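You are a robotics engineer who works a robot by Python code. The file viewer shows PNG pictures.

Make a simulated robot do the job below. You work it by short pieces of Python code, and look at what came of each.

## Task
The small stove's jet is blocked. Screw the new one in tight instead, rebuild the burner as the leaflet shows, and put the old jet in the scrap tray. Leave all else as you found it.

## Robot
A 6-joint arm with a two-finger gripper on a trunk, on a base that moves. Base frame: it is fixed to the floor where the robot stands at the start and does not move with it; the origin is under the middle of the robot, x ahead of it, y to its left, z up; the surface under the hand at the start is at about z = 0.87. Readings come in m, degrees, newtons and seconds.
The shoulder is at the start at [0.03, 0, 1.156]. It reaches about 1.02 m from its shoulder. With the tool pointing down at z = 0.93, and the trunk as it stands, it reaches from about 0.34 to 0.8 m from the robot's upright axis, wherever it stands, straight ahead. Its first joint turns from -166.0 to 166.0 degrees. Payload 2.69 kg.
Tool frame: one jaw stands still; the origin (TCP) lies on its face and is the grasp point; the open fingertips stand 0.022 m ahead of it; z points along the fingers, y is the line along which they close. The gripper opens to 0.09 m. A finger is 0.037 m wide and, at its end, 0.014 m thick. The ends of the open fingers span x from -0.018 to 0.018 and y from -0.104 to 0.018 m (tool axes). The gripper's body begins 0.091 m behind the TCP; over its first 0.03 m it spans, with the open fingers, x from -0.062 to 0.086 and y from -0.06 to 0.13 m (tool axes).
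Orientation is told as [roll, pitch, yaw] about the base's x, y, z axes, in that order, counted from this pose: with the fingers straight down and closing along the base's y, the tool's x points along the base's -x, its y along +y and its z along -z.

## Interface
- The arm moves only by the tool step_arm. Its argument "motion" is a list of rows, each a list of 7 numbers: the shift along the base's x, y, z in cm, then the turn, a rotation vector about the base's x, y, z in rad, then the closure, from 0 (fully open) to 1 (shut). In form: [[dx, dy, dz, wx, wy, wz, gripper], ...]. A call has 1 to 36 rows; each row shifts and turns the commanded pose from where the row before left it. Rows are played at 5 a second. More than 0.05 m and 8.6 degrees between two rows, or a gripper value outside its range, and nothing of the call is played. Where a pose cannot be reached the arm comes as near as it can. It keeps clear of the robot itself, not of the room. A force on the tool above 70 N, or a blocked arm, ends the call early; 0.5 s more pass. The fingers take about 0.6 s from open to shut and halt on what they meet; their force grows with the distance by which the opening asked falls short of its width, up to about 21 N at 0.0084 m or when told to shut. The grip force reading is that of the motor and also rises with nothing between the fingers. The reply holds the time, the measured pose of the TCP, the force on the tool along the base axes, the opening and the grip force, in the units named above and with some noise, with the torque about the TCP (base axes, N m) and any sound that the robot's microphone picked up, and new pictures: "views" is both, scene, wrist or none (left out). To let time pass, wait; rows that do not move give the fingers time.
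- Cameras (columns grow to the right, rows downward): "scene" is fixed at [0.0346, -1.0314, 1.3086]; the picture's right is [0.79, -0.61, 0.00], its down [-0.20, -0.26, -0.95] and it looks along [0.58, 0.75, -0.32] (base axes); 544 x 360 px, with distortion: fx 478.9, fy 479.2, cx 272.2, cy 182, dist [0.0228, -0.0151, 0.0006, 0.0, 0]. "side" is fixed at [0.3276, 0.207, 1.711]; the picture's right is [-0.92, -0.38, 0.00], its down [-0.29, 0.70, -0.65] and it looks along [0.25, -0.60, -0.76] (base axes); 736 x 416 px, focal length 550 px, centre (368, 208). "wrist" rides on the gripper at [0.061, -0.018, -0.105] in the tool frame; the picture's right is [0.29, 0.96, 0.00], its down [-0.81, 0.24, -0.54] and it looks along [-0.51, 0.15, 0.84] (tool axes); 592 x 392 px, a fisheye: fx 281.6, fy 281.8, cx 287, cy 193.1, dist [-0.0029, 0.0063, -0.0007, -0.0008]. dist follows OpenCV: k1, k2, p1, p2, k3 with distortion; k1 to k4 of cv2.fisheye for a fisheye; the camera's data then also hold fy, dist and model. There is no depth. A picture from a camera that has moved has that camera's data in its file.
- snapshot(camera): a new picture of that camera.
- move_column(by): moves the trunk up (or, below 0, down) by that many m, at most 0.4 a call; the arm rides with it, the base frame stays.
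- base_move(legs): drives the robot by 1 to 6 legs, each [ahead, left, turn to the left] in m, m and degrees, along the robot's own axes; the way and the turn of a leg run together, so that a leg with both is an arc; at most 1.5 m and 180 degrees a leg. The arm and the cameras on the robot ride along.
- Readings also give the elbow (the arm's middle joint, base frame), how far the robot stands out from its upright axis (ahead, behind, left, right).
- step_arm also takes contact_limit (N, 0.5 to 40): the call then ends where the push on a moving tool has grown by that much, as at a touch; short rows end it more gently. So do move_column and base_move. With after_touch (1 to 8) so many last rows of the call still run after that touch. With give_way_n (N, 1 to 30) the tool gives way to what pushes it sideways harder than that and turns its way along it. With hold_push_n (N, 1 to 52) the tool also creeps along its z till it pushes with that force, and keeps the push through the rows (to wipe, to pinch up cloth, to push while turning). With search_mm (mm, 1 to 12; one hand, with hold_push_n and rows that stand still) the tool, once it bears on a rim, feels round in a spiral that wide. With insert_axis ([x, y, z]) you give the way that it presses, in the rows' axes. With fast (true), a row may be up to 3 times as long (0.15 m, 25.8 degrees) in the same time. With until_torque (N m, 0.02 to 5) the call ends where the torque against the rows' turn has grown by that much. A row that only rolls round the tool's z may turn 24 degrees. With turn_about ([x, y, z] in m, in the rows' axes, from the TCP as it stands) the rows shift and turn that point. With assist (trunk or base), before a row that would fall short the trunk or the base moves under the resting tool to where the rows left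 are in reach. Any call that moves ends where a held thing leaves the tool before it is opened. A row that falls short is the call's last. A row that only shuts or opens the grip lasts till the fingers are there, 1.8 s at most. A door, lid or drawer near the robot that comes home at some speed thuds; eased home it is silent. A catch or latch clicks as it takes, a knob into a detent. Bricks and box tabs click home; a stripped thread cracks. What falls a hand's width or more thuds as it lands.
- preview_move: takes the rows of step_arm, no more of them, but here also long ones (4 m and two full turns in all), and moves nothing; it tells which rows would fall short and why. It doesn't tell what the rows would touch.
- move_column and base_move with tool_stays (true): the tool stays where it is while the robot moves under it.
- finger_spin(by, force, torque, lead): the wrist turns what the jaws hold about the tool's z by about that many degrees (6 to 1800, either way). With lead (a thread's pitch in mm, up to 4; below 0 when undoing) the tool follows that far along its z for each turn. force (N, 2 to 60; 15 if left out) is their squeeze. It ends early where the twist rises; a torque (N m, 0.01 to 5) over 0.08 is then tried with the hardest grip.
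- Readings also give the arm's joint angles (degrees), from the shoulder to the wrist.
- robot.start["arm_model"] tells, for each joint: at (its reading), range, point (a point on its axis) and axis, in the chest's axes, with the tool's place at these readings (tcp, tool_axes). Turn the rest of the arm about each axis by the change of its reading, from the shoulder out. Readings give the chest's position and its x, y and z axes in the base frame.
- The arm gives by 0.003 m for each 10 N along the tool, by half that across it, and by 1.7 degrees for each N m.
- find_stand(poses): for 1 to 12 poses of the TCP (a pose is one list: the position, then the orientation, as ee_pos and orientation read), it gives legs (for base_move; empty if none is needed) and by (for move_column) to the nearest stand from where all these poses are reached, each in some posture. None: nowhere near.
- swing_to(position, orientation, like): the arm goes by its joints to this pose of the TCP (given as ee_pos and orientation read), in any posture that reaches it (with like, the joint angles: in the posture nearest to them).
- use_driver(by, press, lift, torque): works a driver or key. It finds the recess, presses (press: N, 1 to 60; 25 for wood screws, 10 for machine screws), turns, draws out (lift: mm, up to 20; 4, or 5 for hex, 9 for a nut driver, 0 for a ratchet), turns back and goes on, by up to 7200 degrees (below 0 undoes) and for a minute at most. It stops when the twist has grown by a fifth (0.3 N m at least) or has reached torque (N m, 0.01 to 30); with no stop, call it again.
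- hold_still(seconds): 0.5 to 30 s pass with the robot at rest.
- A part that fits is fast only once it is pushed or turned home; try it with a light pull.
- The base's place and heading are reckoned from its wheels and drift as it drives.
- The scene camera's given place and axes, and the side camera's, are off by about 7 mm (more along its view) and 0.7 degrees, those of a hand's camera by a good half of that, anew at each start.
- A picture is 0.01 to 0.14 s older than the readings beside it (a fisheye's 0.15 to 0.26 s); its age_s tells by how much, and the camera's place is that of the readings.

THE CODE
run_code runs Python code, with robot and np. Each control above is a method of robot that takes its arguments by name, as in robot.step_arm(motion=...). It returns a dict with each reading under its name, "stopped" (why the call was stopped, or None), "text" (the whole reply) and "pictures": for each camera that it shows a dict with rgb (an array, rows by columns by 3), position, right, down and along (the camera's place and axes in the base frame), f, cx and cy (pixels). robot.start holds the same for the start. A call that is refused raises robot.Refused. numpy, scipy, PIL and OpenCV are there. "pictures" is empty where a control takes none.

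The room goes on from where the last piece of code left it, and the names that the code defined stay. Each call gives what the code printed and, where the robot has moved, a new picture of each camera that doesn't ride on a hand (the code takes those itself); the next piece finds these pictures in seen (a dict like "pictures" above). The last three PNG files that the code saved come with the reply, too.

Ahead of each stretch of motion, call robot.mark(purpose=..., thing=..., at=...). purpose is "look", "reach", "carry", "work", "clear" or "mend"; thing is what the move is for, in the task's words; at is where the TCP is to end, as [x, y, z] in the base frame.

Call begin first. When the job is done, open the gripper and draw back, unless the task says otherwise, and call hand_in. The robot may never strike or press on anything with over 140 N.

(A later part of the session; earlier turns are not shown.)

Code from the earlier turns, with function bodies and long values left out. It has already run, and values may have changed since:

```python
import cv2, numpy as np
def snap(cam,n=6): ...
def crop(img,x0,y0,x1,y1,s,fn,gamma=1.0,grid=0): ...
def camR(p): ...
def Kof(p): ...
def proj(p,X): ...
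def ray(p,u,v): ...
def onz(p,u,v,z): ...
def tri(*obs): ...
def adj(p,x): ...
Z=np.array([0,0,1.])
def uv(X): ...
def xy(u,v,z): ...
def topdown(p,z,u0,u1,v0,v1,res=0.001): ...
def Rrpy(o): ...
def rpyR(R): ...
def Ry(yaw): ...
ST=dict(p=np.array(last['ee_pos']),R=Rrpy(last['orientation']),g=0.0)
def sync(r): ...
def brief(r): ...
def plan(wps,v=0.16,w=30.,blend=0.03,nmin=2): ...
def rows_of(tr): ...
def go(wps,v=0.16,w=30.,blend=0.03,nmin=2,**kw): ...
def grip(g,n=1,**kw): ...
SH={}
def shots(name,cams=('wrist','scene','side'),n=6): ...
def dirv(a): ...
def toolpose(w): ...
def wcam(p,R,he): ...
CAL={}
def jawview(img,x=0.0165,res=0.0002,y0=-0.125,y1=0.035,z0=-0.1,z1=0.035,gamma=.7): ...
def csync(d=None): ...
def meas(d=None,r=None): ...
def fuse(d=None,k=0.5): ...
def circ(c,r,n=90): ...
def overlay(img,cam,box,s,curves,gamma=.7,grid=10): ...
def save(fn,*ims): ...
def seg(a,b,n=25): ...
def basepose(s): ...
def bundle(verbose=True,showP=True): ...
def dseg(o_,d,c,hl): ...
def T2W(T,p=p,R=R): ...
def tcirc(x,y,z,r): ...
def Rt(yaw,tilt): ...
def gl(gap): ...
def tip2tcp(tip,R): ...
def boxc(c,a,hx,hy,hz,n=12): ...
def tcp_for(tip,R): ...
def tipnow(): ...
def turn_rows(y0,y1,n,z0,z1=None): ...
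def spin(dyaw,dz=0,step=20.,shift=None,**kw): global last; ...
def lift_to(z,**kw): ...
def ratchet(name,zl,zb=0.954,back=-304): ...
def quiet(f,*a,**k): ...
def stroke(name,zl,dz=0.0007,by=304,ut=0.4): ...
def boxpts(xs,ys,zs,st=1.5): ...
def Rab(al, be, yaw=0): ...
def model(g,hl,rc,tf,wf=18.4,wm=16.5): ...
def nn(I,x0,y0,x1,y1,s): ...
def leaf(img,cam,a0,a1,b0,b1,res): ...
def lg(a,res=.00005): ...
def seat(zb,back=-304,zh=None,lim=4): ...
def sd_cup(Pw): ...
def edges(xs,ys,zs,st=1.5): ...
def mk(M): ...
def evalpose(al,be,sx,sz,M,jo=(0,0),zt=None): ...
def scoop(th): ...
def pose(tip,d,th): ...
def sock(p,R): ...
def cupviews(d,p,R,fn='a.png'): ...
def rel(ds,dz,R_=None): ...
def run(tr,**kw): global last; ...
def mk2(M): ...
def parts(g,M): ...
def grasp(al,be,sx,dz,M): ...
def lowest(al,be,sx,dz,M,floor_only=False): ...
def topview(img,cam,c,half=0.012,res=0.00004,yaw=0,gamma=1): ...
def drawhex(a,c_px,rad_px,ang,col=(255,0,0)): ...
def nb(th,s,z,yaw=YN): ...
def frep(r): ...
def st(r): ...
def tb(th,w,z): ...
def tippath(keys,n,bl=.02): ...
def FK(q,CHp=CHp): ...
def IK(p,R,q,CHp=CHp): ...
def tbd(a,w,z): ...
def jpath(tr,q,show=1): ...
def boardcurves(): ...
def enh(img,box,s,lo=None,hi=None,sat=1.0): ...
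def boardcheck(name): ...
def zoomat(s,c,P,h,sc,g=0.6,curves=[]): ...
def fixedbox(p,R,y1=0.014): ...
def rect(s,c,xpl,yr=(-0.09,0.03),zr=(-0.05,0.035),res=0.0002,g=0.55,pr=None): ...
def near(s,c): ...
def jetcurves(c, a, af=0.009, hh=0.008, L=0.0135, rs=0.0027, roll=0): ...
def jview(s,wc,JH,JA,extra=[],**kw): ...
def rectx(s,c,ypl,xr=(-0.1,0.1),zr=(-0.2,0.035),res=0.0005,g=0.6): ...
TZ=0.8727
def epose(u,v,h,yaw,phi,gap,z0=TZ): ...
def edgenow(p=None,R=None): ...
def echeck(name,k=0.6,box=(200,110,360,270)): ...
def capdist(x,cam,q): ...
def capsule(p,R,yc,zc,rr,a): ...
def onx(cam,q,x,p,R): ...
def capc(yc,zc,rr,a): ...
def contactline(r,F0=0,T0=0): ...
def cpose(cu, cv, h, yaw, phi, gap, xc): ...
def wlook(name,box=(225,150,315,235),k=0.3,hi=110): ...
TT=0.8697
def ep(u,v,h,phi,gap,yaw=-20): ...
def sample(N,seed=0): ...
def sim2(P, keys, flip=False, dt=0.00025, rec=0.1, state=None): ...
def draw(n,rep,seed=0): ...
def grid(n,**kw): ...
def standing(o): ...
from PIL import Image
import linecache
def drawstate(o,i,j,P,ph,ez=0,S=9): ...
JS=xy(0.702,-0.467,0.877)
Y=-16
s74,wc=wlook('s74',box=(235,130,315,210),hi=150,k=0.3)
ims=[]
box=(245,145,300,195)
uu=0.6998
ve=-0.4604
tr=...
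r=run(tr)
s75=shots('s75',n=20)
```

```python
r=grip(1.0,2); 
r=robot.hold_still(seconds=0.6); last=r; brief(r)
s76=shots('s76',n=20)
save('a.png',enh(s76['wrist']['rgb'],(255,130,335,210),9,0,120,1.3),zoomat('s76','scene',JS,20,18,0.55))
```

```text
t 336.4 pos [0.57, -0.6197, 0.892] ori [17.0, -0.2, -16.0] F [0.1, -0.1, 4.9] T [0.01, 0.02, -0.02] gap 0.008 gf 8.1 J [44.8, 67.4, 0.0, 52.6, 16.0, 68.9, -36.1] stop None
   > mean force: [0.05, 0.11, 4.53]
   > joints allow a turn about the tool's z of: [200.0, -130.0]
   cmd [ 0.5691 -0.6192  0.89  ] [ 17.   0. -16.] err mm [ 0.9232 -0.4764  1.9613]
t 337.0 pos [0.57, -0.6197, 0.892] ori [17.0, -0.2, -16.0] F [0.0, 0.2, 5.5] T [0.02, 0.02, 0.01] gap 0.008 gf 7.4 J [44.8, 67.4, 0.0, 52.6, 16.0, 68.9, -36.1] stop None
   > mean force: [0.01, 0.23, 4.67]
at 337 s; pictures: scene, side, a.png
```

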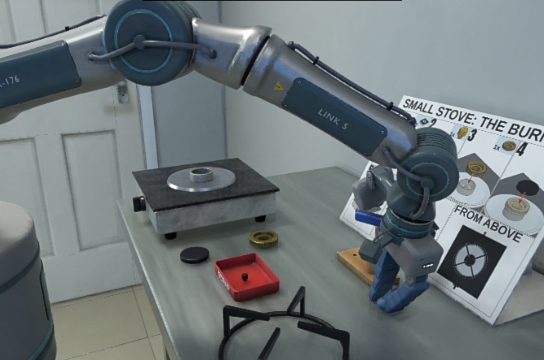

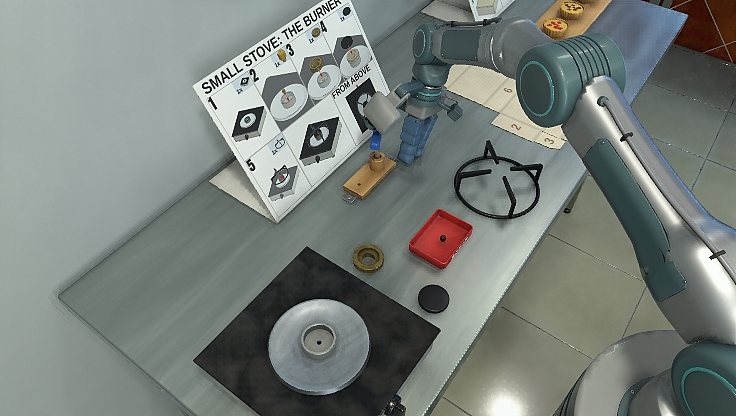

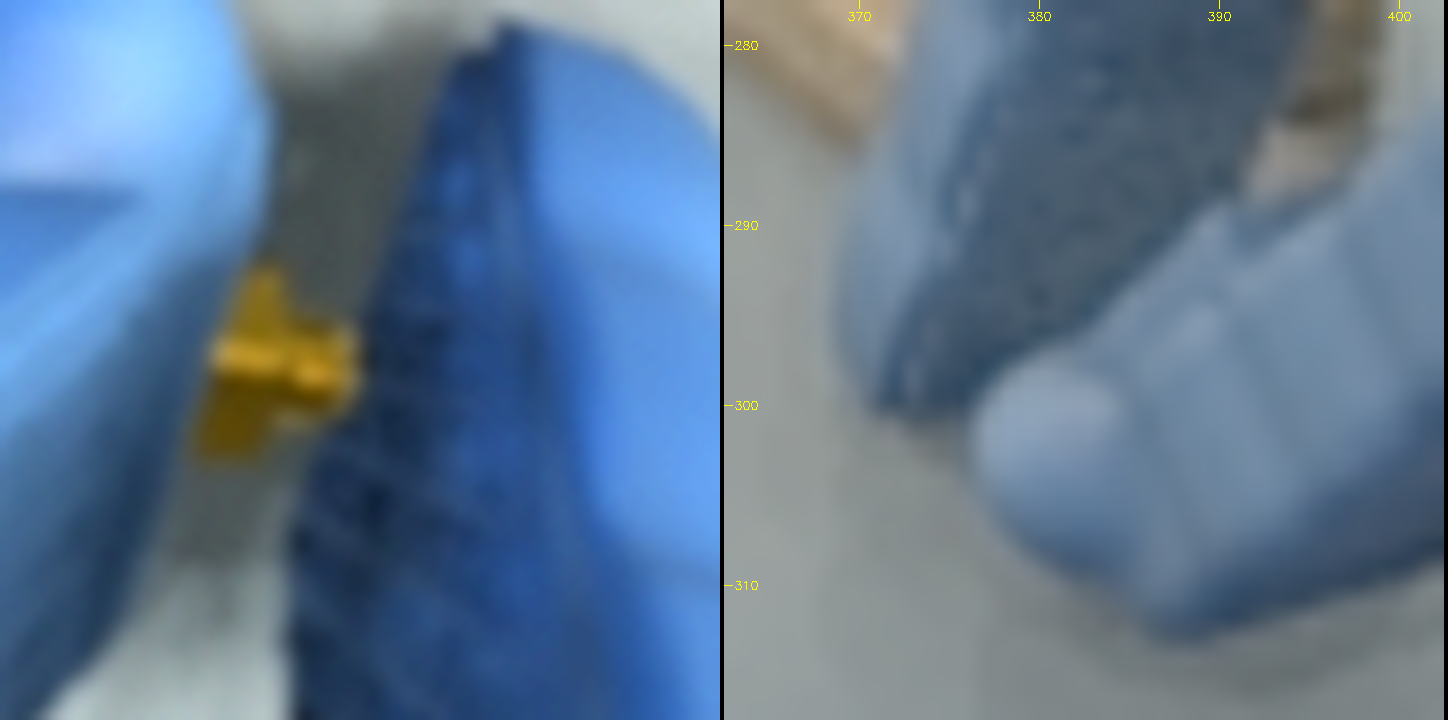

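```python
r=grip(gl(0.0088),2)
s77=shots('s77',cams=('wrist',),n=8)
r=grip(1.0,3)
s78=shots('s78',n=20)
save('a.png',enh(s77['wrist']['rgb'],(255,130,335,210),6,0,120,1.3),enh(s78['wrist']['rgb'],(255,130,335,210),6,0,120,1.3),zoomat('s78','scene',JS,20,12,0.55))
```

```text
t 338.4 pos [0.5699, -0.6203, 0.8954] ori [17.0, 0.0, -16.2] F [-0.6, -0.2, 5.4] T [-0.05, -0.01, -0.03] gap 0.006 gf 0.1 J [44.8, 67.2, 0.0, 52.4, 15.9, 69.2, -35.9] stop None
   > mean force: [-0.48, 0.46, 4.13]
   > joints allow a turn about the tool's z of: [200.0, -130.0]
   cmd [ 0.5691 -0.6192  0.89  ] [ 17.   0. -16.] err mm [ 0.8232 -1.0764  5.3613]
t 339.4 pos [0.5701, -0.6206, 0.8926] ori [17.0, 0.1, -16.2] F [-0.9, -0.3, -0.8] T [0.0, 0.04, -0.03] gap 0.0 gf 16.4 J [44.8, 67.3, 0.0, 52.6, 15.9, 69.0, -36.0] stop None
   > mean force: [0.04, 0.13, 1.29]
   > joints allow a turn about the tool's z of: [200.0, -130.0]
   cmd [ 0.5691 -0.6192  0.89  ] [ 17.   0. -16.] err mm [ 1.0232 -1.3764  2.5613]
at 339 s; pictures: scene, side, a.png
```

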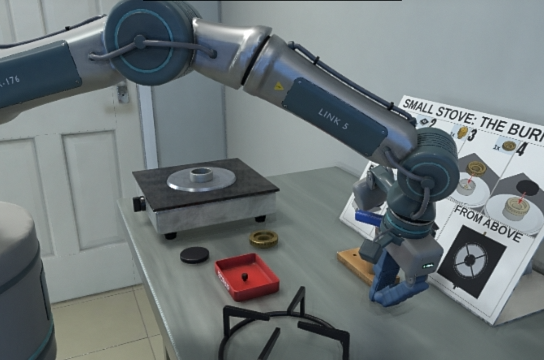

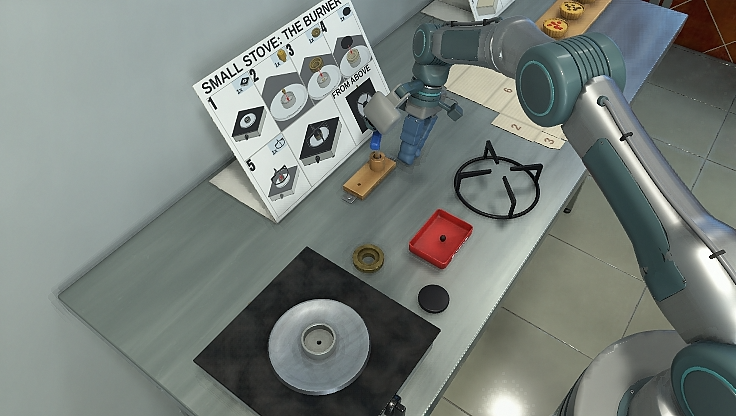

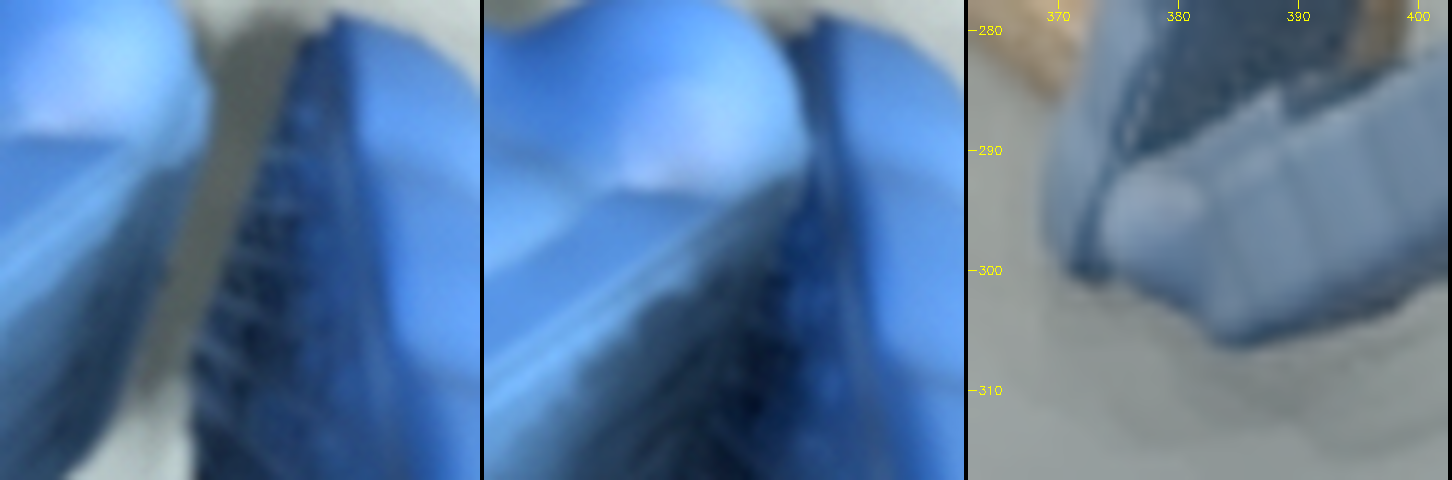

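```python
print(last['text'])
save('a.png',zoomat('s78','scene',JS,60,6,0.6),zoomat('s78','side',JS,60,6,0.6))
Image.fromarray(s78['wrist']['rgb']).resize((1184,784),Image.LANCZOS).save('b.png')
Image.fromarray(s77['wrist']['rgb']).resize((1184,784),Image.LANCZOS).save('c.png')
```

```text
t: 339.4
ee_pos: [0.5701, -0.6206, 0.8926]
orientation: [17.0, 0.1, -16.2]
wrist_force: [-0.9, -0.3, -0.8]
mean force: [0.04, 0.13, 1.29]
wrist_torque: [0.0, 0.04, -0.03]
finger_gap: 0.0
finger_force: 16.4
joint angles: [44.8, 67.3, 0.0, 52.6, 15.9, 69.0, -36.0]
elbow: [0.3047, -0.4403, 1.2753]
joints allow a turn about the tool's z of: [200.0, -130.0]
trunk travel left (down, up): [-0.225, 0.315]
robot x, y, heading: [-0.0012, -0.1664, -0.3]
stands out: [0.668, 0.27, 0.27, 0.584]
chest position: [0.003, -0.1673, 1.1554]
chest axes: [[1.0, -0.0054, -0.0033], [0.0054, 1.0, 0.0028], [0.0032, -0.0028, 1.0]]
at 339 s; pictures: a.png, b.png, c.png
```

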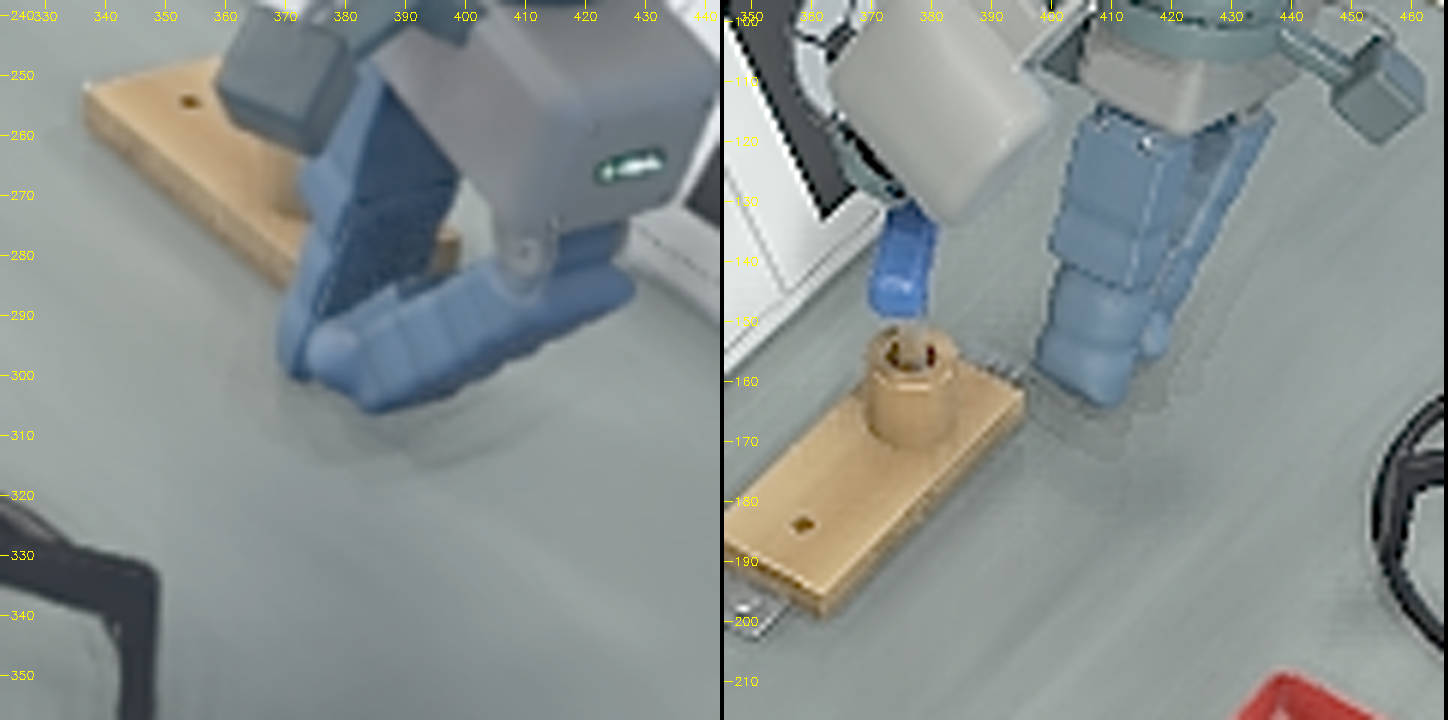

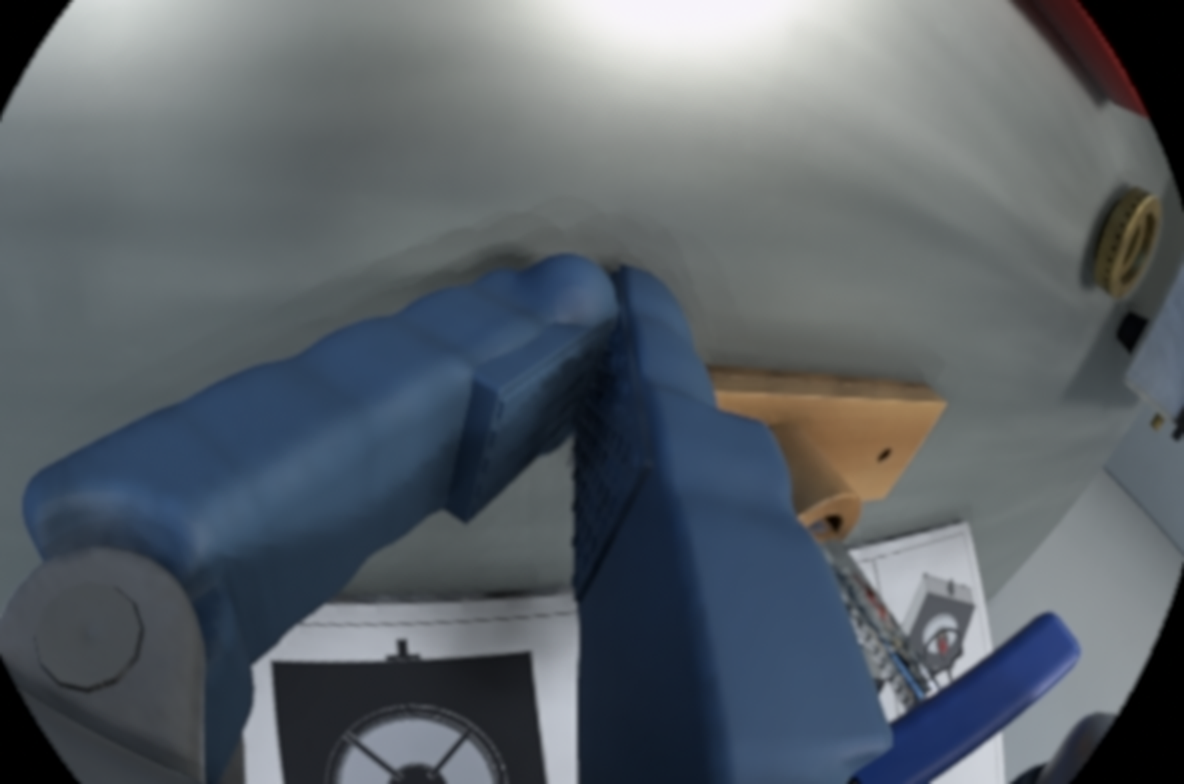

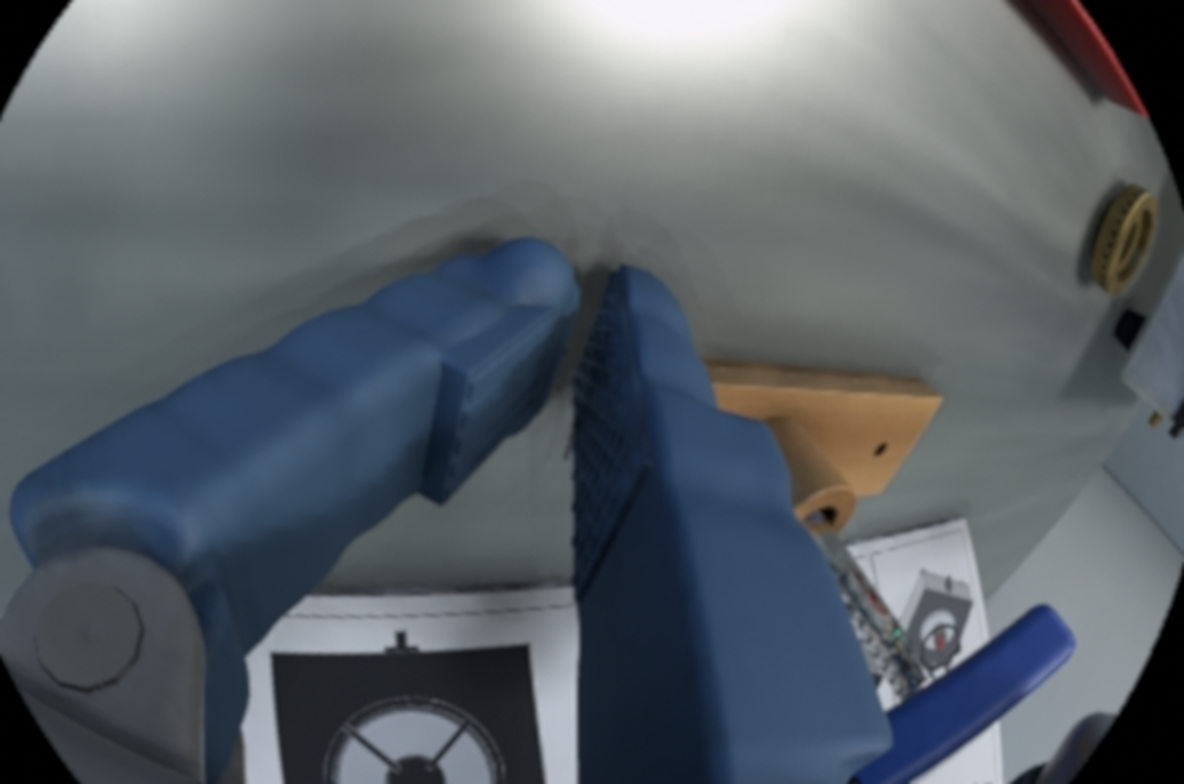

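```python
r=robot.hold_still(seconds=0.8); last=r; print(r['text'])
for nm in ('s76','s77','s78'):
    p,R=toolpose(SH[nm]['wrist']); print(nm,p,rpyR(R),edgenow(p,R))
s79=shots('s79',n=30)
p,R=toolpose(s79['wrist']); print(p,rpyR(R),edgenow(p,R))
save('a.png',zoomat('s79','scene',JS,24,15,0.5),zoomat('s79','side',JS,24,15,0.5))
```

```text
t: 340.1
ee_pos: [0.5701, -0.6206, 0.8926]
orientation: [17.0, 0.1, -16.2]
wrist_force: [-0.8, 0.1, 0.0]
mean force: [-0.1, 0.12, -0.07]
wrist_torque: [0.02, 0.0, -0.02]
finger_gap: 0.0
finger_force: 16.0
joint angles: [44.8, 67.3, 0.0, 52.6, 15.9, 69.0, -36.0]
elbow: [0.3047, -0.4403, 1.2753]
trunk travel left (down, up): [-0.225, 0.315]
robot x, y, heading: [-0.0012, -0.1664, -0.3]
stands out: [0.668, 0.27, 0.27, 0.584]
chest position: [0.0029, -0.1673, 1.1554]
chest axes: [[1.0, -0.0054, -0.0033], [0.0054, 1.0, 0.0028], [0.0032, -0.0028, 1.0]]
s76 [ 0.5699 -0.62    0.8927] [ 17.0396  -0.2008 -15.9292] [ 0.7009 -0.461   0.8717]
s77 [ 0.5694 -0.6216  0.8953] [ 17.0111  -0.1078 -15.9932] [ 0.7007 -0.4626  0.8742]
s78 [ 0.5699 -0.6199  0.8931] [ 17.0419  -0.1033 -15.9307] [ 0.7007 -0.4608  0.8721]
[ 0.5699 -0.6199  0.8931] [ 17.0419  -0.1033 -15.9307] [ 0.7007 -0.4608  0.8721]
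at 340 s; pictures: scene, side, a.png
```

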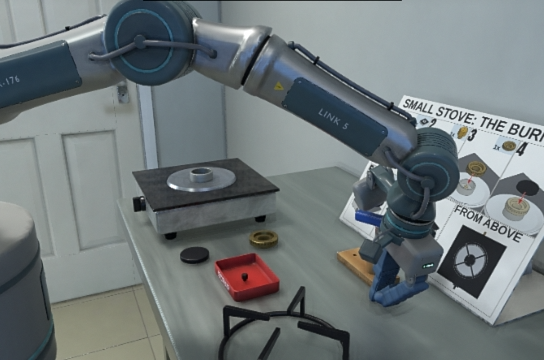

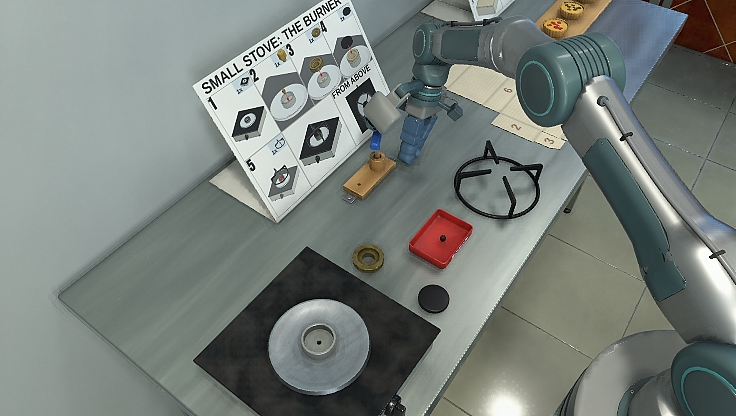

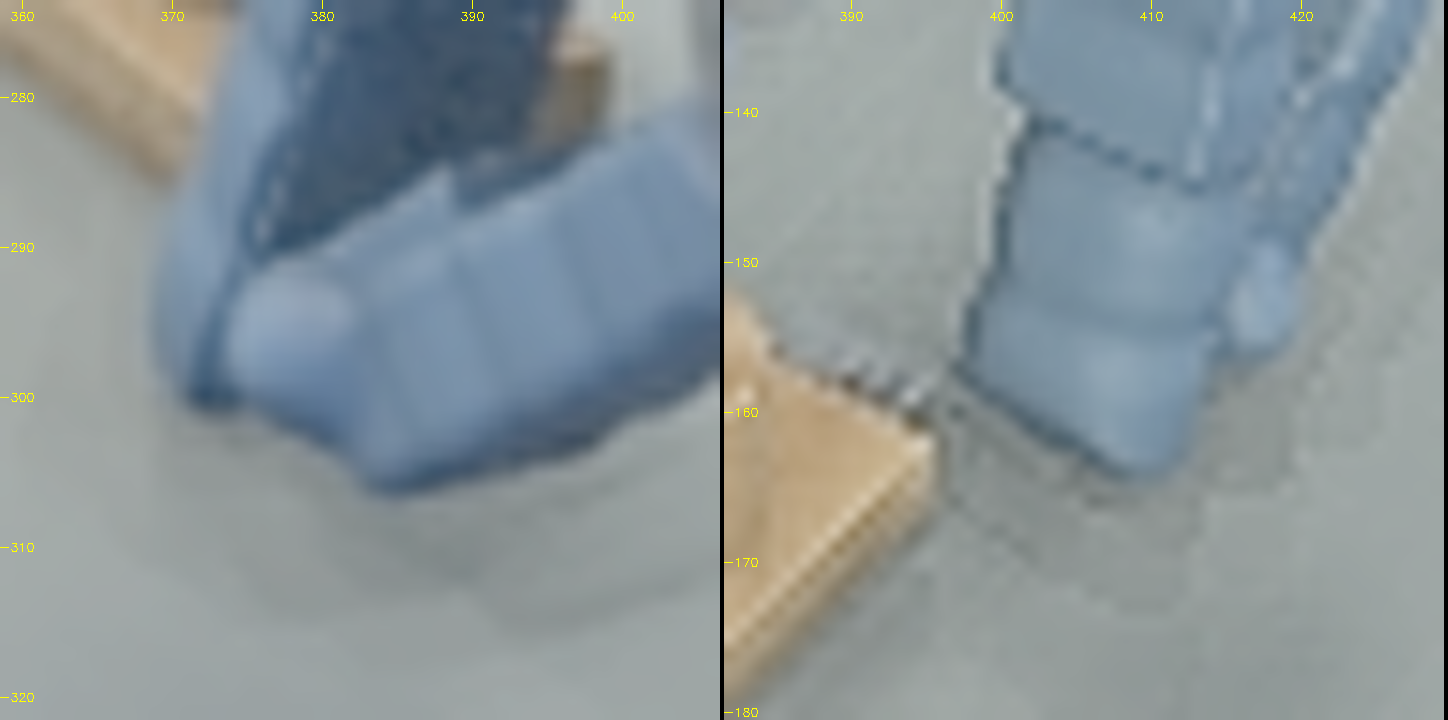

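```python
ST['p']=np.array([0.5697,-0.6202,0.8923]); ST['R']=Rt(-16,17)
tr=[ep(uu,-0.4606,0.004,17,0,Y),ep(uu,-0.4604,0.009,16,0,Y),ep(uu,-0.4602,0.014,14.5,0.012,Y),ep(uu,-0.460,0.018,13,0.03,Y),ep(uu,-0.460,0.020,12,0.04,Y),ep(uu,-0.460,0.020,12,0.04,Y)]
robot.mark(purpose='mend',thing='fallen new jet: lift off it to see it',at=[float(x) for x in tr[-1][0]])
r=run(tr)
s80,wc=wlook('s80',box=(205,120,315,230),hi=150,k=0.5)
save('b.png',zoomat('s80','scene',JS,30,12,0.6),zoomat('s80','side',JS,30,12,0.6))
```

```text
t 341.8 pos [0.5691, -0.6148, 0.9093] ori [12.0, -0.3, -16.1] F [-1.0, 0.8, -0.4] T [0.03, -0.05, 0.0] gap 0.04 gf 0.1 J [43.2, 62.9, 0.0, 58.4, 11.9, 64.4, -33.2] stop None
   > joints allow a turn about the tool's z of: [200.0, -140.0]
   cmd [ 0.5697 -0.617   0.9112] [ 12.   0. -16.] err mm [-0.5837  2.2488 -1.9192]
   meas [ 0.569  -0.6147  0.9092] [ 12.0314  -0.266  -16.0757] diff mm [-0.7247  2.3704 -2.0589]
edge [ 0.6992 -0.4589  0.8887]
at 342 s; pictures: scene, side, a.png, b.png
```

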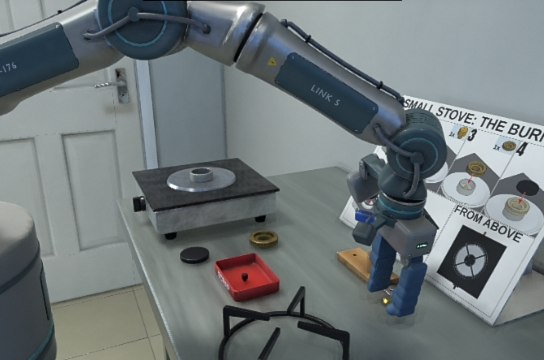

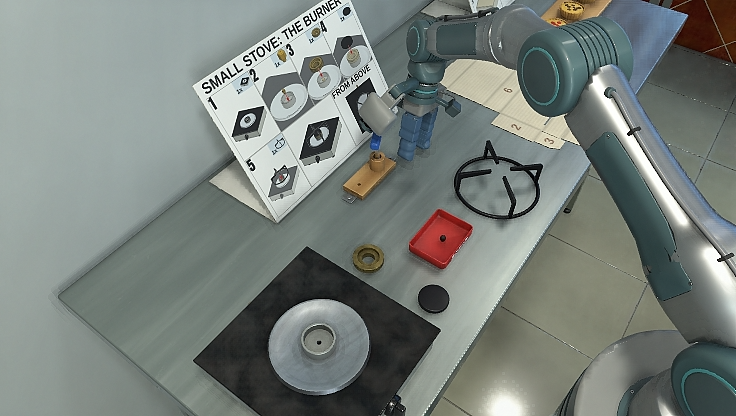

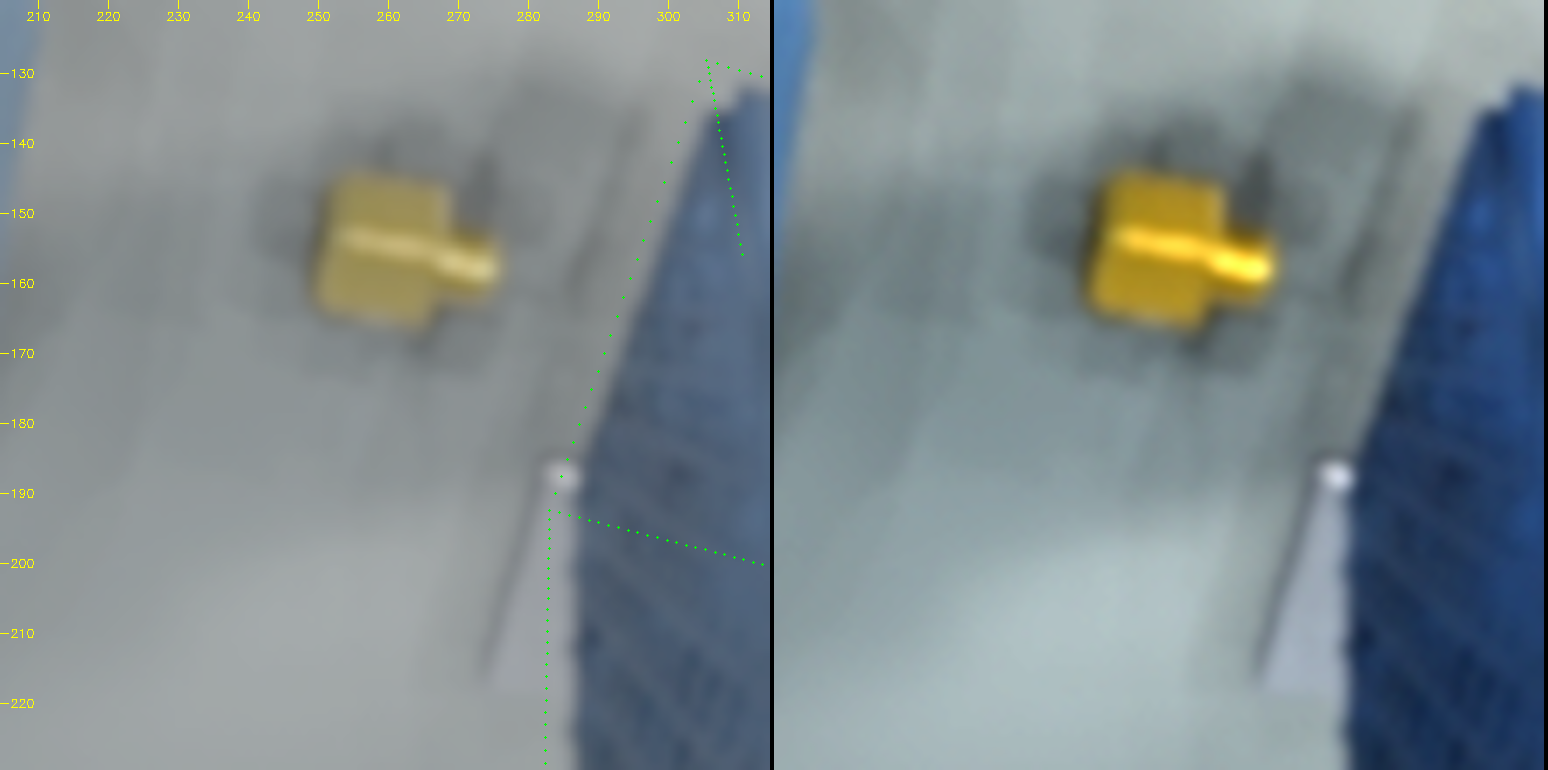

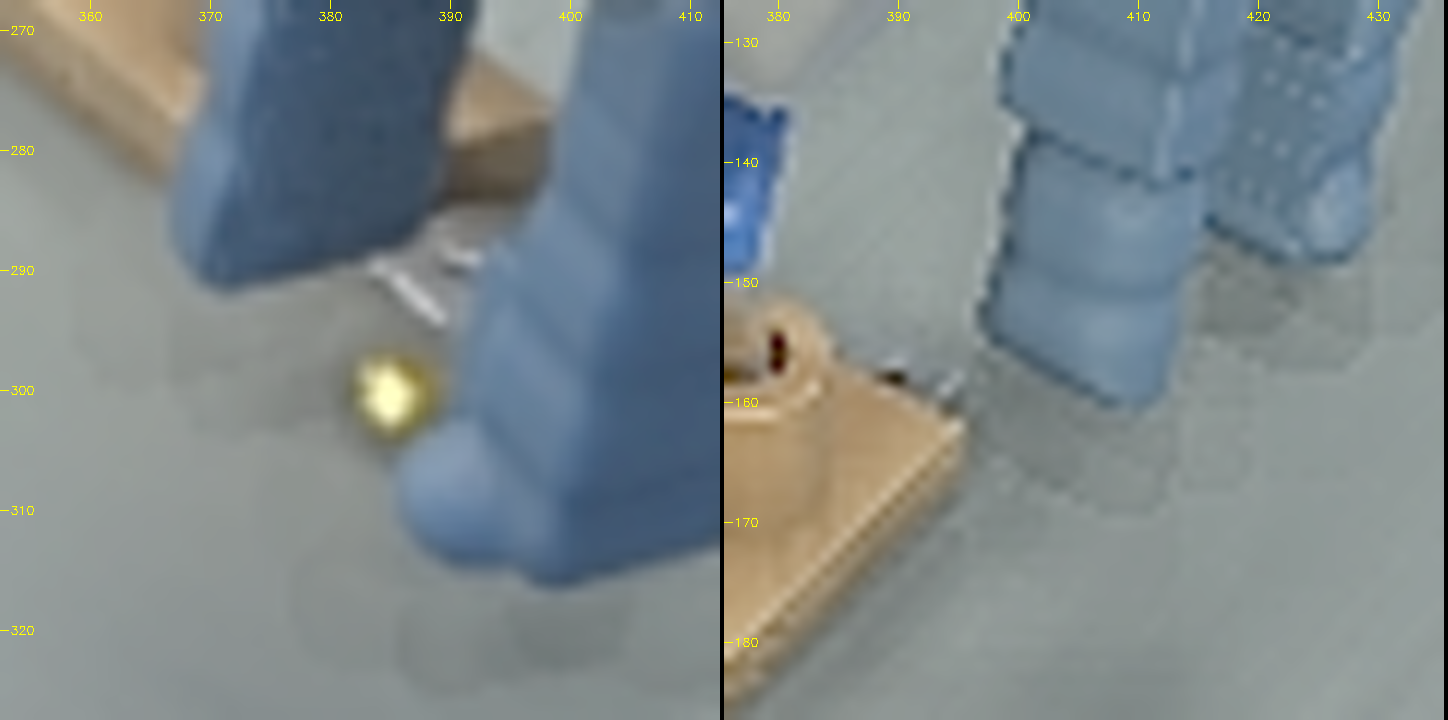

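```python
fuse(SH['s80'],0.8)
p,R=meas(SH['s75']); w75=wcam(p,R,CAL['he']); p6,R6=meas(SH['s76']); 
avg=((SH['s75']['wrist']['rgb'].astype(float)+SH['s76']['wrist']['rgb'])/2).astype(np.uint8)
ims=[]; box=(268,152,302,188)
for pit in (0,12,24):
    a=dirv(74)*np.cos(np.radians(pit))-Z*np.sin(np.radians(pit))
    sh=onz(w75,284.8-pit*0.03,170.3,TT+0.0045+0.001)
    c=sh-a*0.0083
    ims.append(overlay(avg,w75,box,14,jetcurves(c,a,af=.0095,hh=.0083,L=.0128),0.45,10))
save('a.png',*ims)
save('b.png',enh(avg,box,20,0,130,1.5),enh(SH['s74']['wrist']['rgb'],(258,150,292,186),20,0,170,1.5))
```

```text
meas [ 0.569  -0.6147  0.9092] [ 12.0314  -0.266  -16.0757] diff mm [-0.3623  1.1852 -1.0295]
at 342 s; pictures: a.png, b.png
```

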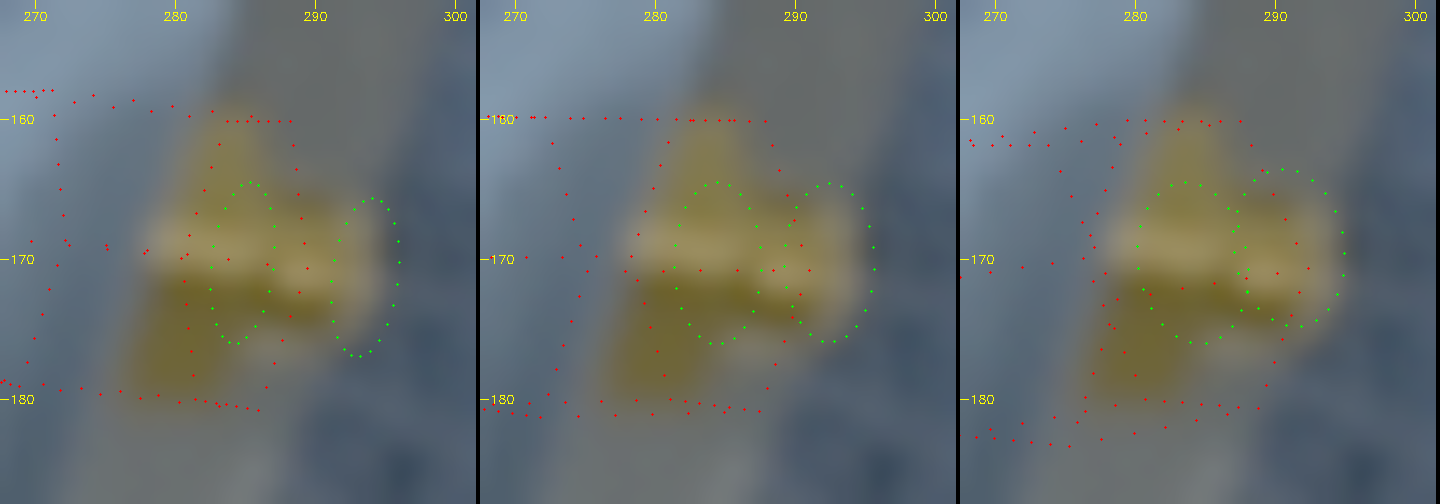

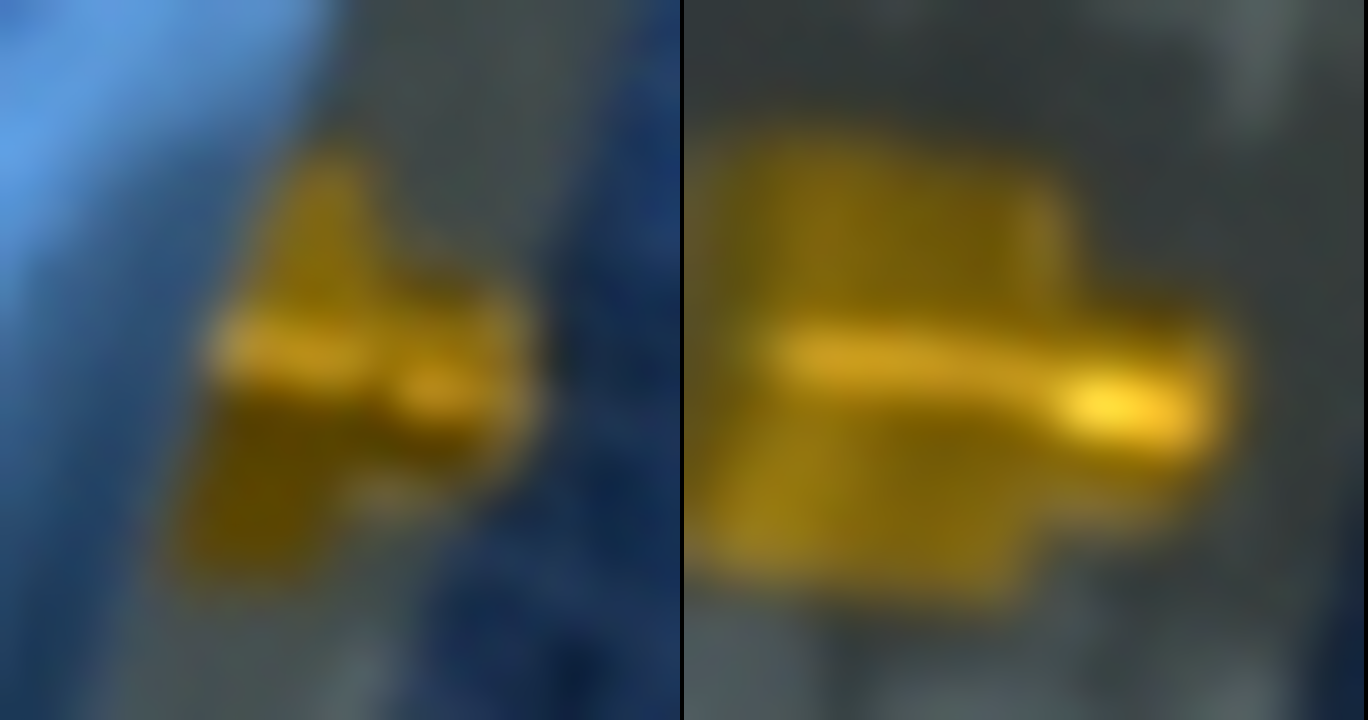

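```python
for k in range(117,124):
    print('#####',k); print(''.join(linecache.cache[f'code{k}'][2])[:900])
for nm in list(SH)[-22:]:
    r=SH[nm]['r']; print(nm,r['t'],r['orientation'],r['finger_gap'],r['finger_force'],r.get('mean force',r['wrist_force']),np.round((np.array(r['ee_pos'])-SH[nm]['cmd'][0])*1000,1),np.round(edgenow(*SH[nm]['cmd']),4))
```

```text
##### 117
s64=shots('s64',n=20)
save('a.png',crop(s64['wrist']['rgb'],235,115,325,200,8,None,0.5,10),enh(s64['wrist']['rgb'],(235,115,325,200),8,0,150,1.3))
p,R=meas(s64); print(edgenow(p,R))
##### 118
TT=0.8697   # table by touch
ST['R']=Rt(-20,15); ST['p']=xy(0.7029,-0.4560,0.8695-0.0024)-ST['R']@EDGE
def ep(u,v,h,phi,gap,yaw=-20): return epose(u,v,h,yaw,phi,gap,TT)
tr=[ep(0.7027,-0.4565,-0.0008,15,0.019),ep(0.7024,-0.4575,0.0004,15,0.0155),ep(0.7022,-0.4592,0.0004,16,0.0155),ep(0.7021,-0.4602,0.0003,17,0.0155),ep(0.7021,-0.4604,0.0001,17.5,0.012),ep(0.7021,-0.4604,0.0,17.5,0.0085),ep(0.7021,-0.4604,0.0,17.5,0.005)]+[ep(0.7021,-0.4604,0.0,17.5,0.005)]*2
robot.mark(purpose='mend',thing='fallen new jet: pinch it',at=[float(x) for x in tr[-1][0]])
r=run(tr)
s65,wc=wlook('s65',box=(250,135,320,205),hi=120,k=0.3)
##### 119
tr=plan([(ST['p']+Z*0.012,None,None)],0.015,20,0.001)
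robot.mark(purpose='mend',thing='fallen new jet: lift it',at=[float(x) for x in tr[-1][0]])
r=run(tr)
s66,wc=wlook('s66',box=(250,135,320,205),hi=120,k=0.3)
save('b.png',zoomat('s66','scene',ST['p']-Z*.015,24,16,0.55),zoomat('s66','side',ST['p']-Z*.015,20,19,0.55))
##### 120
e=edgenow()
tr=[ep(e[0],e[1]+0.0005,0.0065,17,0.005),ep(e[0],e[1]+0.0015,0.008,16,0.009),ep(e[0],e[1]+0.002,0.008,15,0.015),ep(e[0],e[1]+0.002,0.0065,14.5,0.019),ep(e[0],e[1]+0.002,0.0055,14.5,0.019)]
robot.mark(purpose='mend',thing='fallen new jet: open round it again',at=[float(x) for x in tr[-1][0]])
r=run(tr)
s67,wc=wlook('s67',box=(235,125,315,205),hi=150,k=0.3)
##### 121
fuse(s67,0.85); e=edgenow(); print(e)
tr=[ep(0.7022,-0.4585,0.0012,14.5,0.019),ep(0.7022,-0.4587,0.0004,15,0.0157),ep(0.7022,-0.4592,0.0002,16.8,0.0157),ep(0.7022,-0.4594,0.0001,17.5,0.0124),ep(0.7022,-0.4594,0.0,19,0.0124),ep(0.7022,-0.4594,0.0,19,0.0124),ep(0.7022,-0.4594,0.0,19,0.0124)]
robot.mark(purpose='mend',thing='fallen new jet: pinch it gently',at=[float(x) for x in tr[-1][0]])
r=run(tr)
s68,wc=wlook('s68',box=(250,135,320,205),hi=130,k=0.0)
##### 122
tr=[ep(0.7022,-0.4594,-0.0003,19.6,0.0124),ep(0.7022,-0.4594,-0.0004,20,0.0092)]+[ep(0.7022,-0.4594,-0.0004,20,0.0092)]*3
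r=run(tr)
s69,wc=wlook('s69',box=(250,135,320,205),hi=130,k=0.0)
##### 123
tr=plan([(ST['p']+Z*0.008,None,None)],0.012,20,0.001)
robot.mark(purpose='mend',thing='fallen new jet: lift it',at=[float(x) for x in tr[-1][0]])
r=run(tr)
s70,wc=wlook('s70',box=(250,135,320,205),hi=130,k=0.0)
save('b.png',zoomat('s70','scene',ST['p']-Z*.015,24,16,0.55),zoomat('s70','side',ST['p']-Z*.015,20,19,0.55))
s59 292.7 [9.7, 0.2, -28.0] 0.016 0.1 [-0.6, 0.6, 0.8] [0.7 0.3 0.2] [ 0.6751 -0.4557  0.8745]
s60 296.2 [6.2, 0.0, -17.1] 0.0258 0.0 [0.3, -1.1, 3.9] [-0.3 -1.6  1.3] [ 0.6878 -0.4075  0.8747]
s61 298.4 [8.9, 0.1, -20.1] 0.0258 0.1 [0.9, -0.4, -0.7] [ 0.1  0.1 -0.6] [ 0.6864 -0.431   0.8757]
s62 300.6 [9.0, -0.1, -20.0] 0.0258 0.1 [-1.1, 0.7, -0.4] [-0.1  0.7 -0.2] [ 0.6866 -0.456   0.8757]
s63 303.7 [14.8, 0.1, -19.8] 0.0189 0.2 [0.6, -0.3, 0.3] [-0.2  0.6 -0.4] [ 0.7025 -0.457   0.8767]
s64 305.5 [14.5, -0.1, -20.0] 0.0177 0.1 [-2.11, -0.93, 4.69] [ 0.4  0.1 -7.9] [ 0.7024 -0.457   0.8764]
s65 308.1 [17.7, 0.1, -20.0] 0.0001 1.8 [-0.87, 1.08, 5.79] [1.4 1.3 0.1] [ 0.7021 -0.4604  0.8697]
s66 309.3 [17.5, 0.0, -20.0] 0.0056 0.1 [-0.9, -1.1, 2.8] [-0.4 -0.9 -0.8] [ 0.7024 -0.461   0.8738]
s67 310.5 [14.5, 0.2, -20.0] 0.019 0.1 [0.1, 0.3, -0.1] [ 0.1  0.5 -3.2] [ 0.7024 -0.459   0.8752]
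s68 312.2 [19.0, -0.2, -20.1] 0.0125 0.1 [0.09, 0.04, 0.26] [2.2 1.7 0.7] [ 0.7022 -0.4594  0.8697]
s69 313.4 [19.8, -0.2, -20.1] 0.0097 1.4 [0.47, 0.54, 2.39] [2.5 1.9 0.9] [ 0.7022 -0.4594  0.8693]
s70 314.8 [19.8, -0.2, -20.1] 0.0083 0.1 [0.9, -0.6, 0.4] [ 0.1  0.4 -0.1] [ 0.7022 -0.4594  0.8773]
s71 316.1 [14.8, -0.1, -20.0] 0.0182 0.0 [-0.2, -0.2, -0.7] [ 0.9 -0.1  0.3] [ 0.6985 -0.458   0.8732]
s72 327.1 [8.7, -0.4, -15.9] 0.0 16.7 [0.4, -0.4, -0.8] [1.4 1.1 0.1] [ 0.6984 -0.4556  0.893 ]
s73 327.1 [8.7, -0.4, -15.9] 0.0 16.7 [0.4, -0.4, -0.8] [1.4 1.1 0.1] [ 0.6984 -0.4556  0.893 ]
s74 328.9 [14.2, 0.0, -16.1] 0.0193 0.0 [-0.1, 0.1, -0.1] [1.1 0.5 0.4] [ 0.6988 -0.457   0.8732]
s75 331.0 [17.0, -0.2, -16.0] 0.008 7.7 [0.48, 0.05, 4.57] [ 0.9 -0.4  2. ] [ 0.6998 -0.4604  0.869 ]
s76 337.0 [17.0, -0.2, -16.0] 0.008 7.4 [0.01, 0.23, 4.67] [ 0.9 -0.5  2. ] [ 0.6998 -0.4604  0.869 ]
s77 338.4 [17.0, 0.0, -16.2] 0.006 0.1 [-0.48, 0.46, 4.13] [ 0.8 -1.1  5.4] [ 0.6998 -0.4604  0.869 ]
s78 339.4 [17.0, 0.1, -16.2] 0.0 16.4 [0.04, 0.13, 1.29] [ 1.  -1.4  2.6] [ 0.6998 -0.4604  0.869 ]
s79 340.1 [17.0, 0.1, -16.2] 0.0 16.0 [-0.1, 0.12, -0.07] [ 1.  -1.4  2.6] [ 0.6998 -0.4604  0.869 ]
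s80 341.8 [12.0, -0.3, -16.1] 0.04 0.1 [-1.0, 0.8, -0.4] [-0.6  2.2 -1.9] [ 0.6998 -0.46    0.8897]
at 342 s; pictures: none, as the robot has not moved
```

```python
save('a.png',*[enh(SH[n]['wrist']['rgb'],(255,145,310,200),9,0,130,1.4) for n in ('s68','s69','s75')])
save('b.png',*[enh(SH[n]['wrist']['rgb'],(255,145,310,200),9,0,130,1.4) for n in ('s65','s66','s70')])
def fz(n,P,h=28,sc=9): return zoomat(n,'scene',P,h,sc,0.5)
save('c.png',fz('s69',JS),fz('s74',JS),fz('s73',JS+Z*.02))
```

```text
at 342 s; pictures: a.png, b.png, c.png
```

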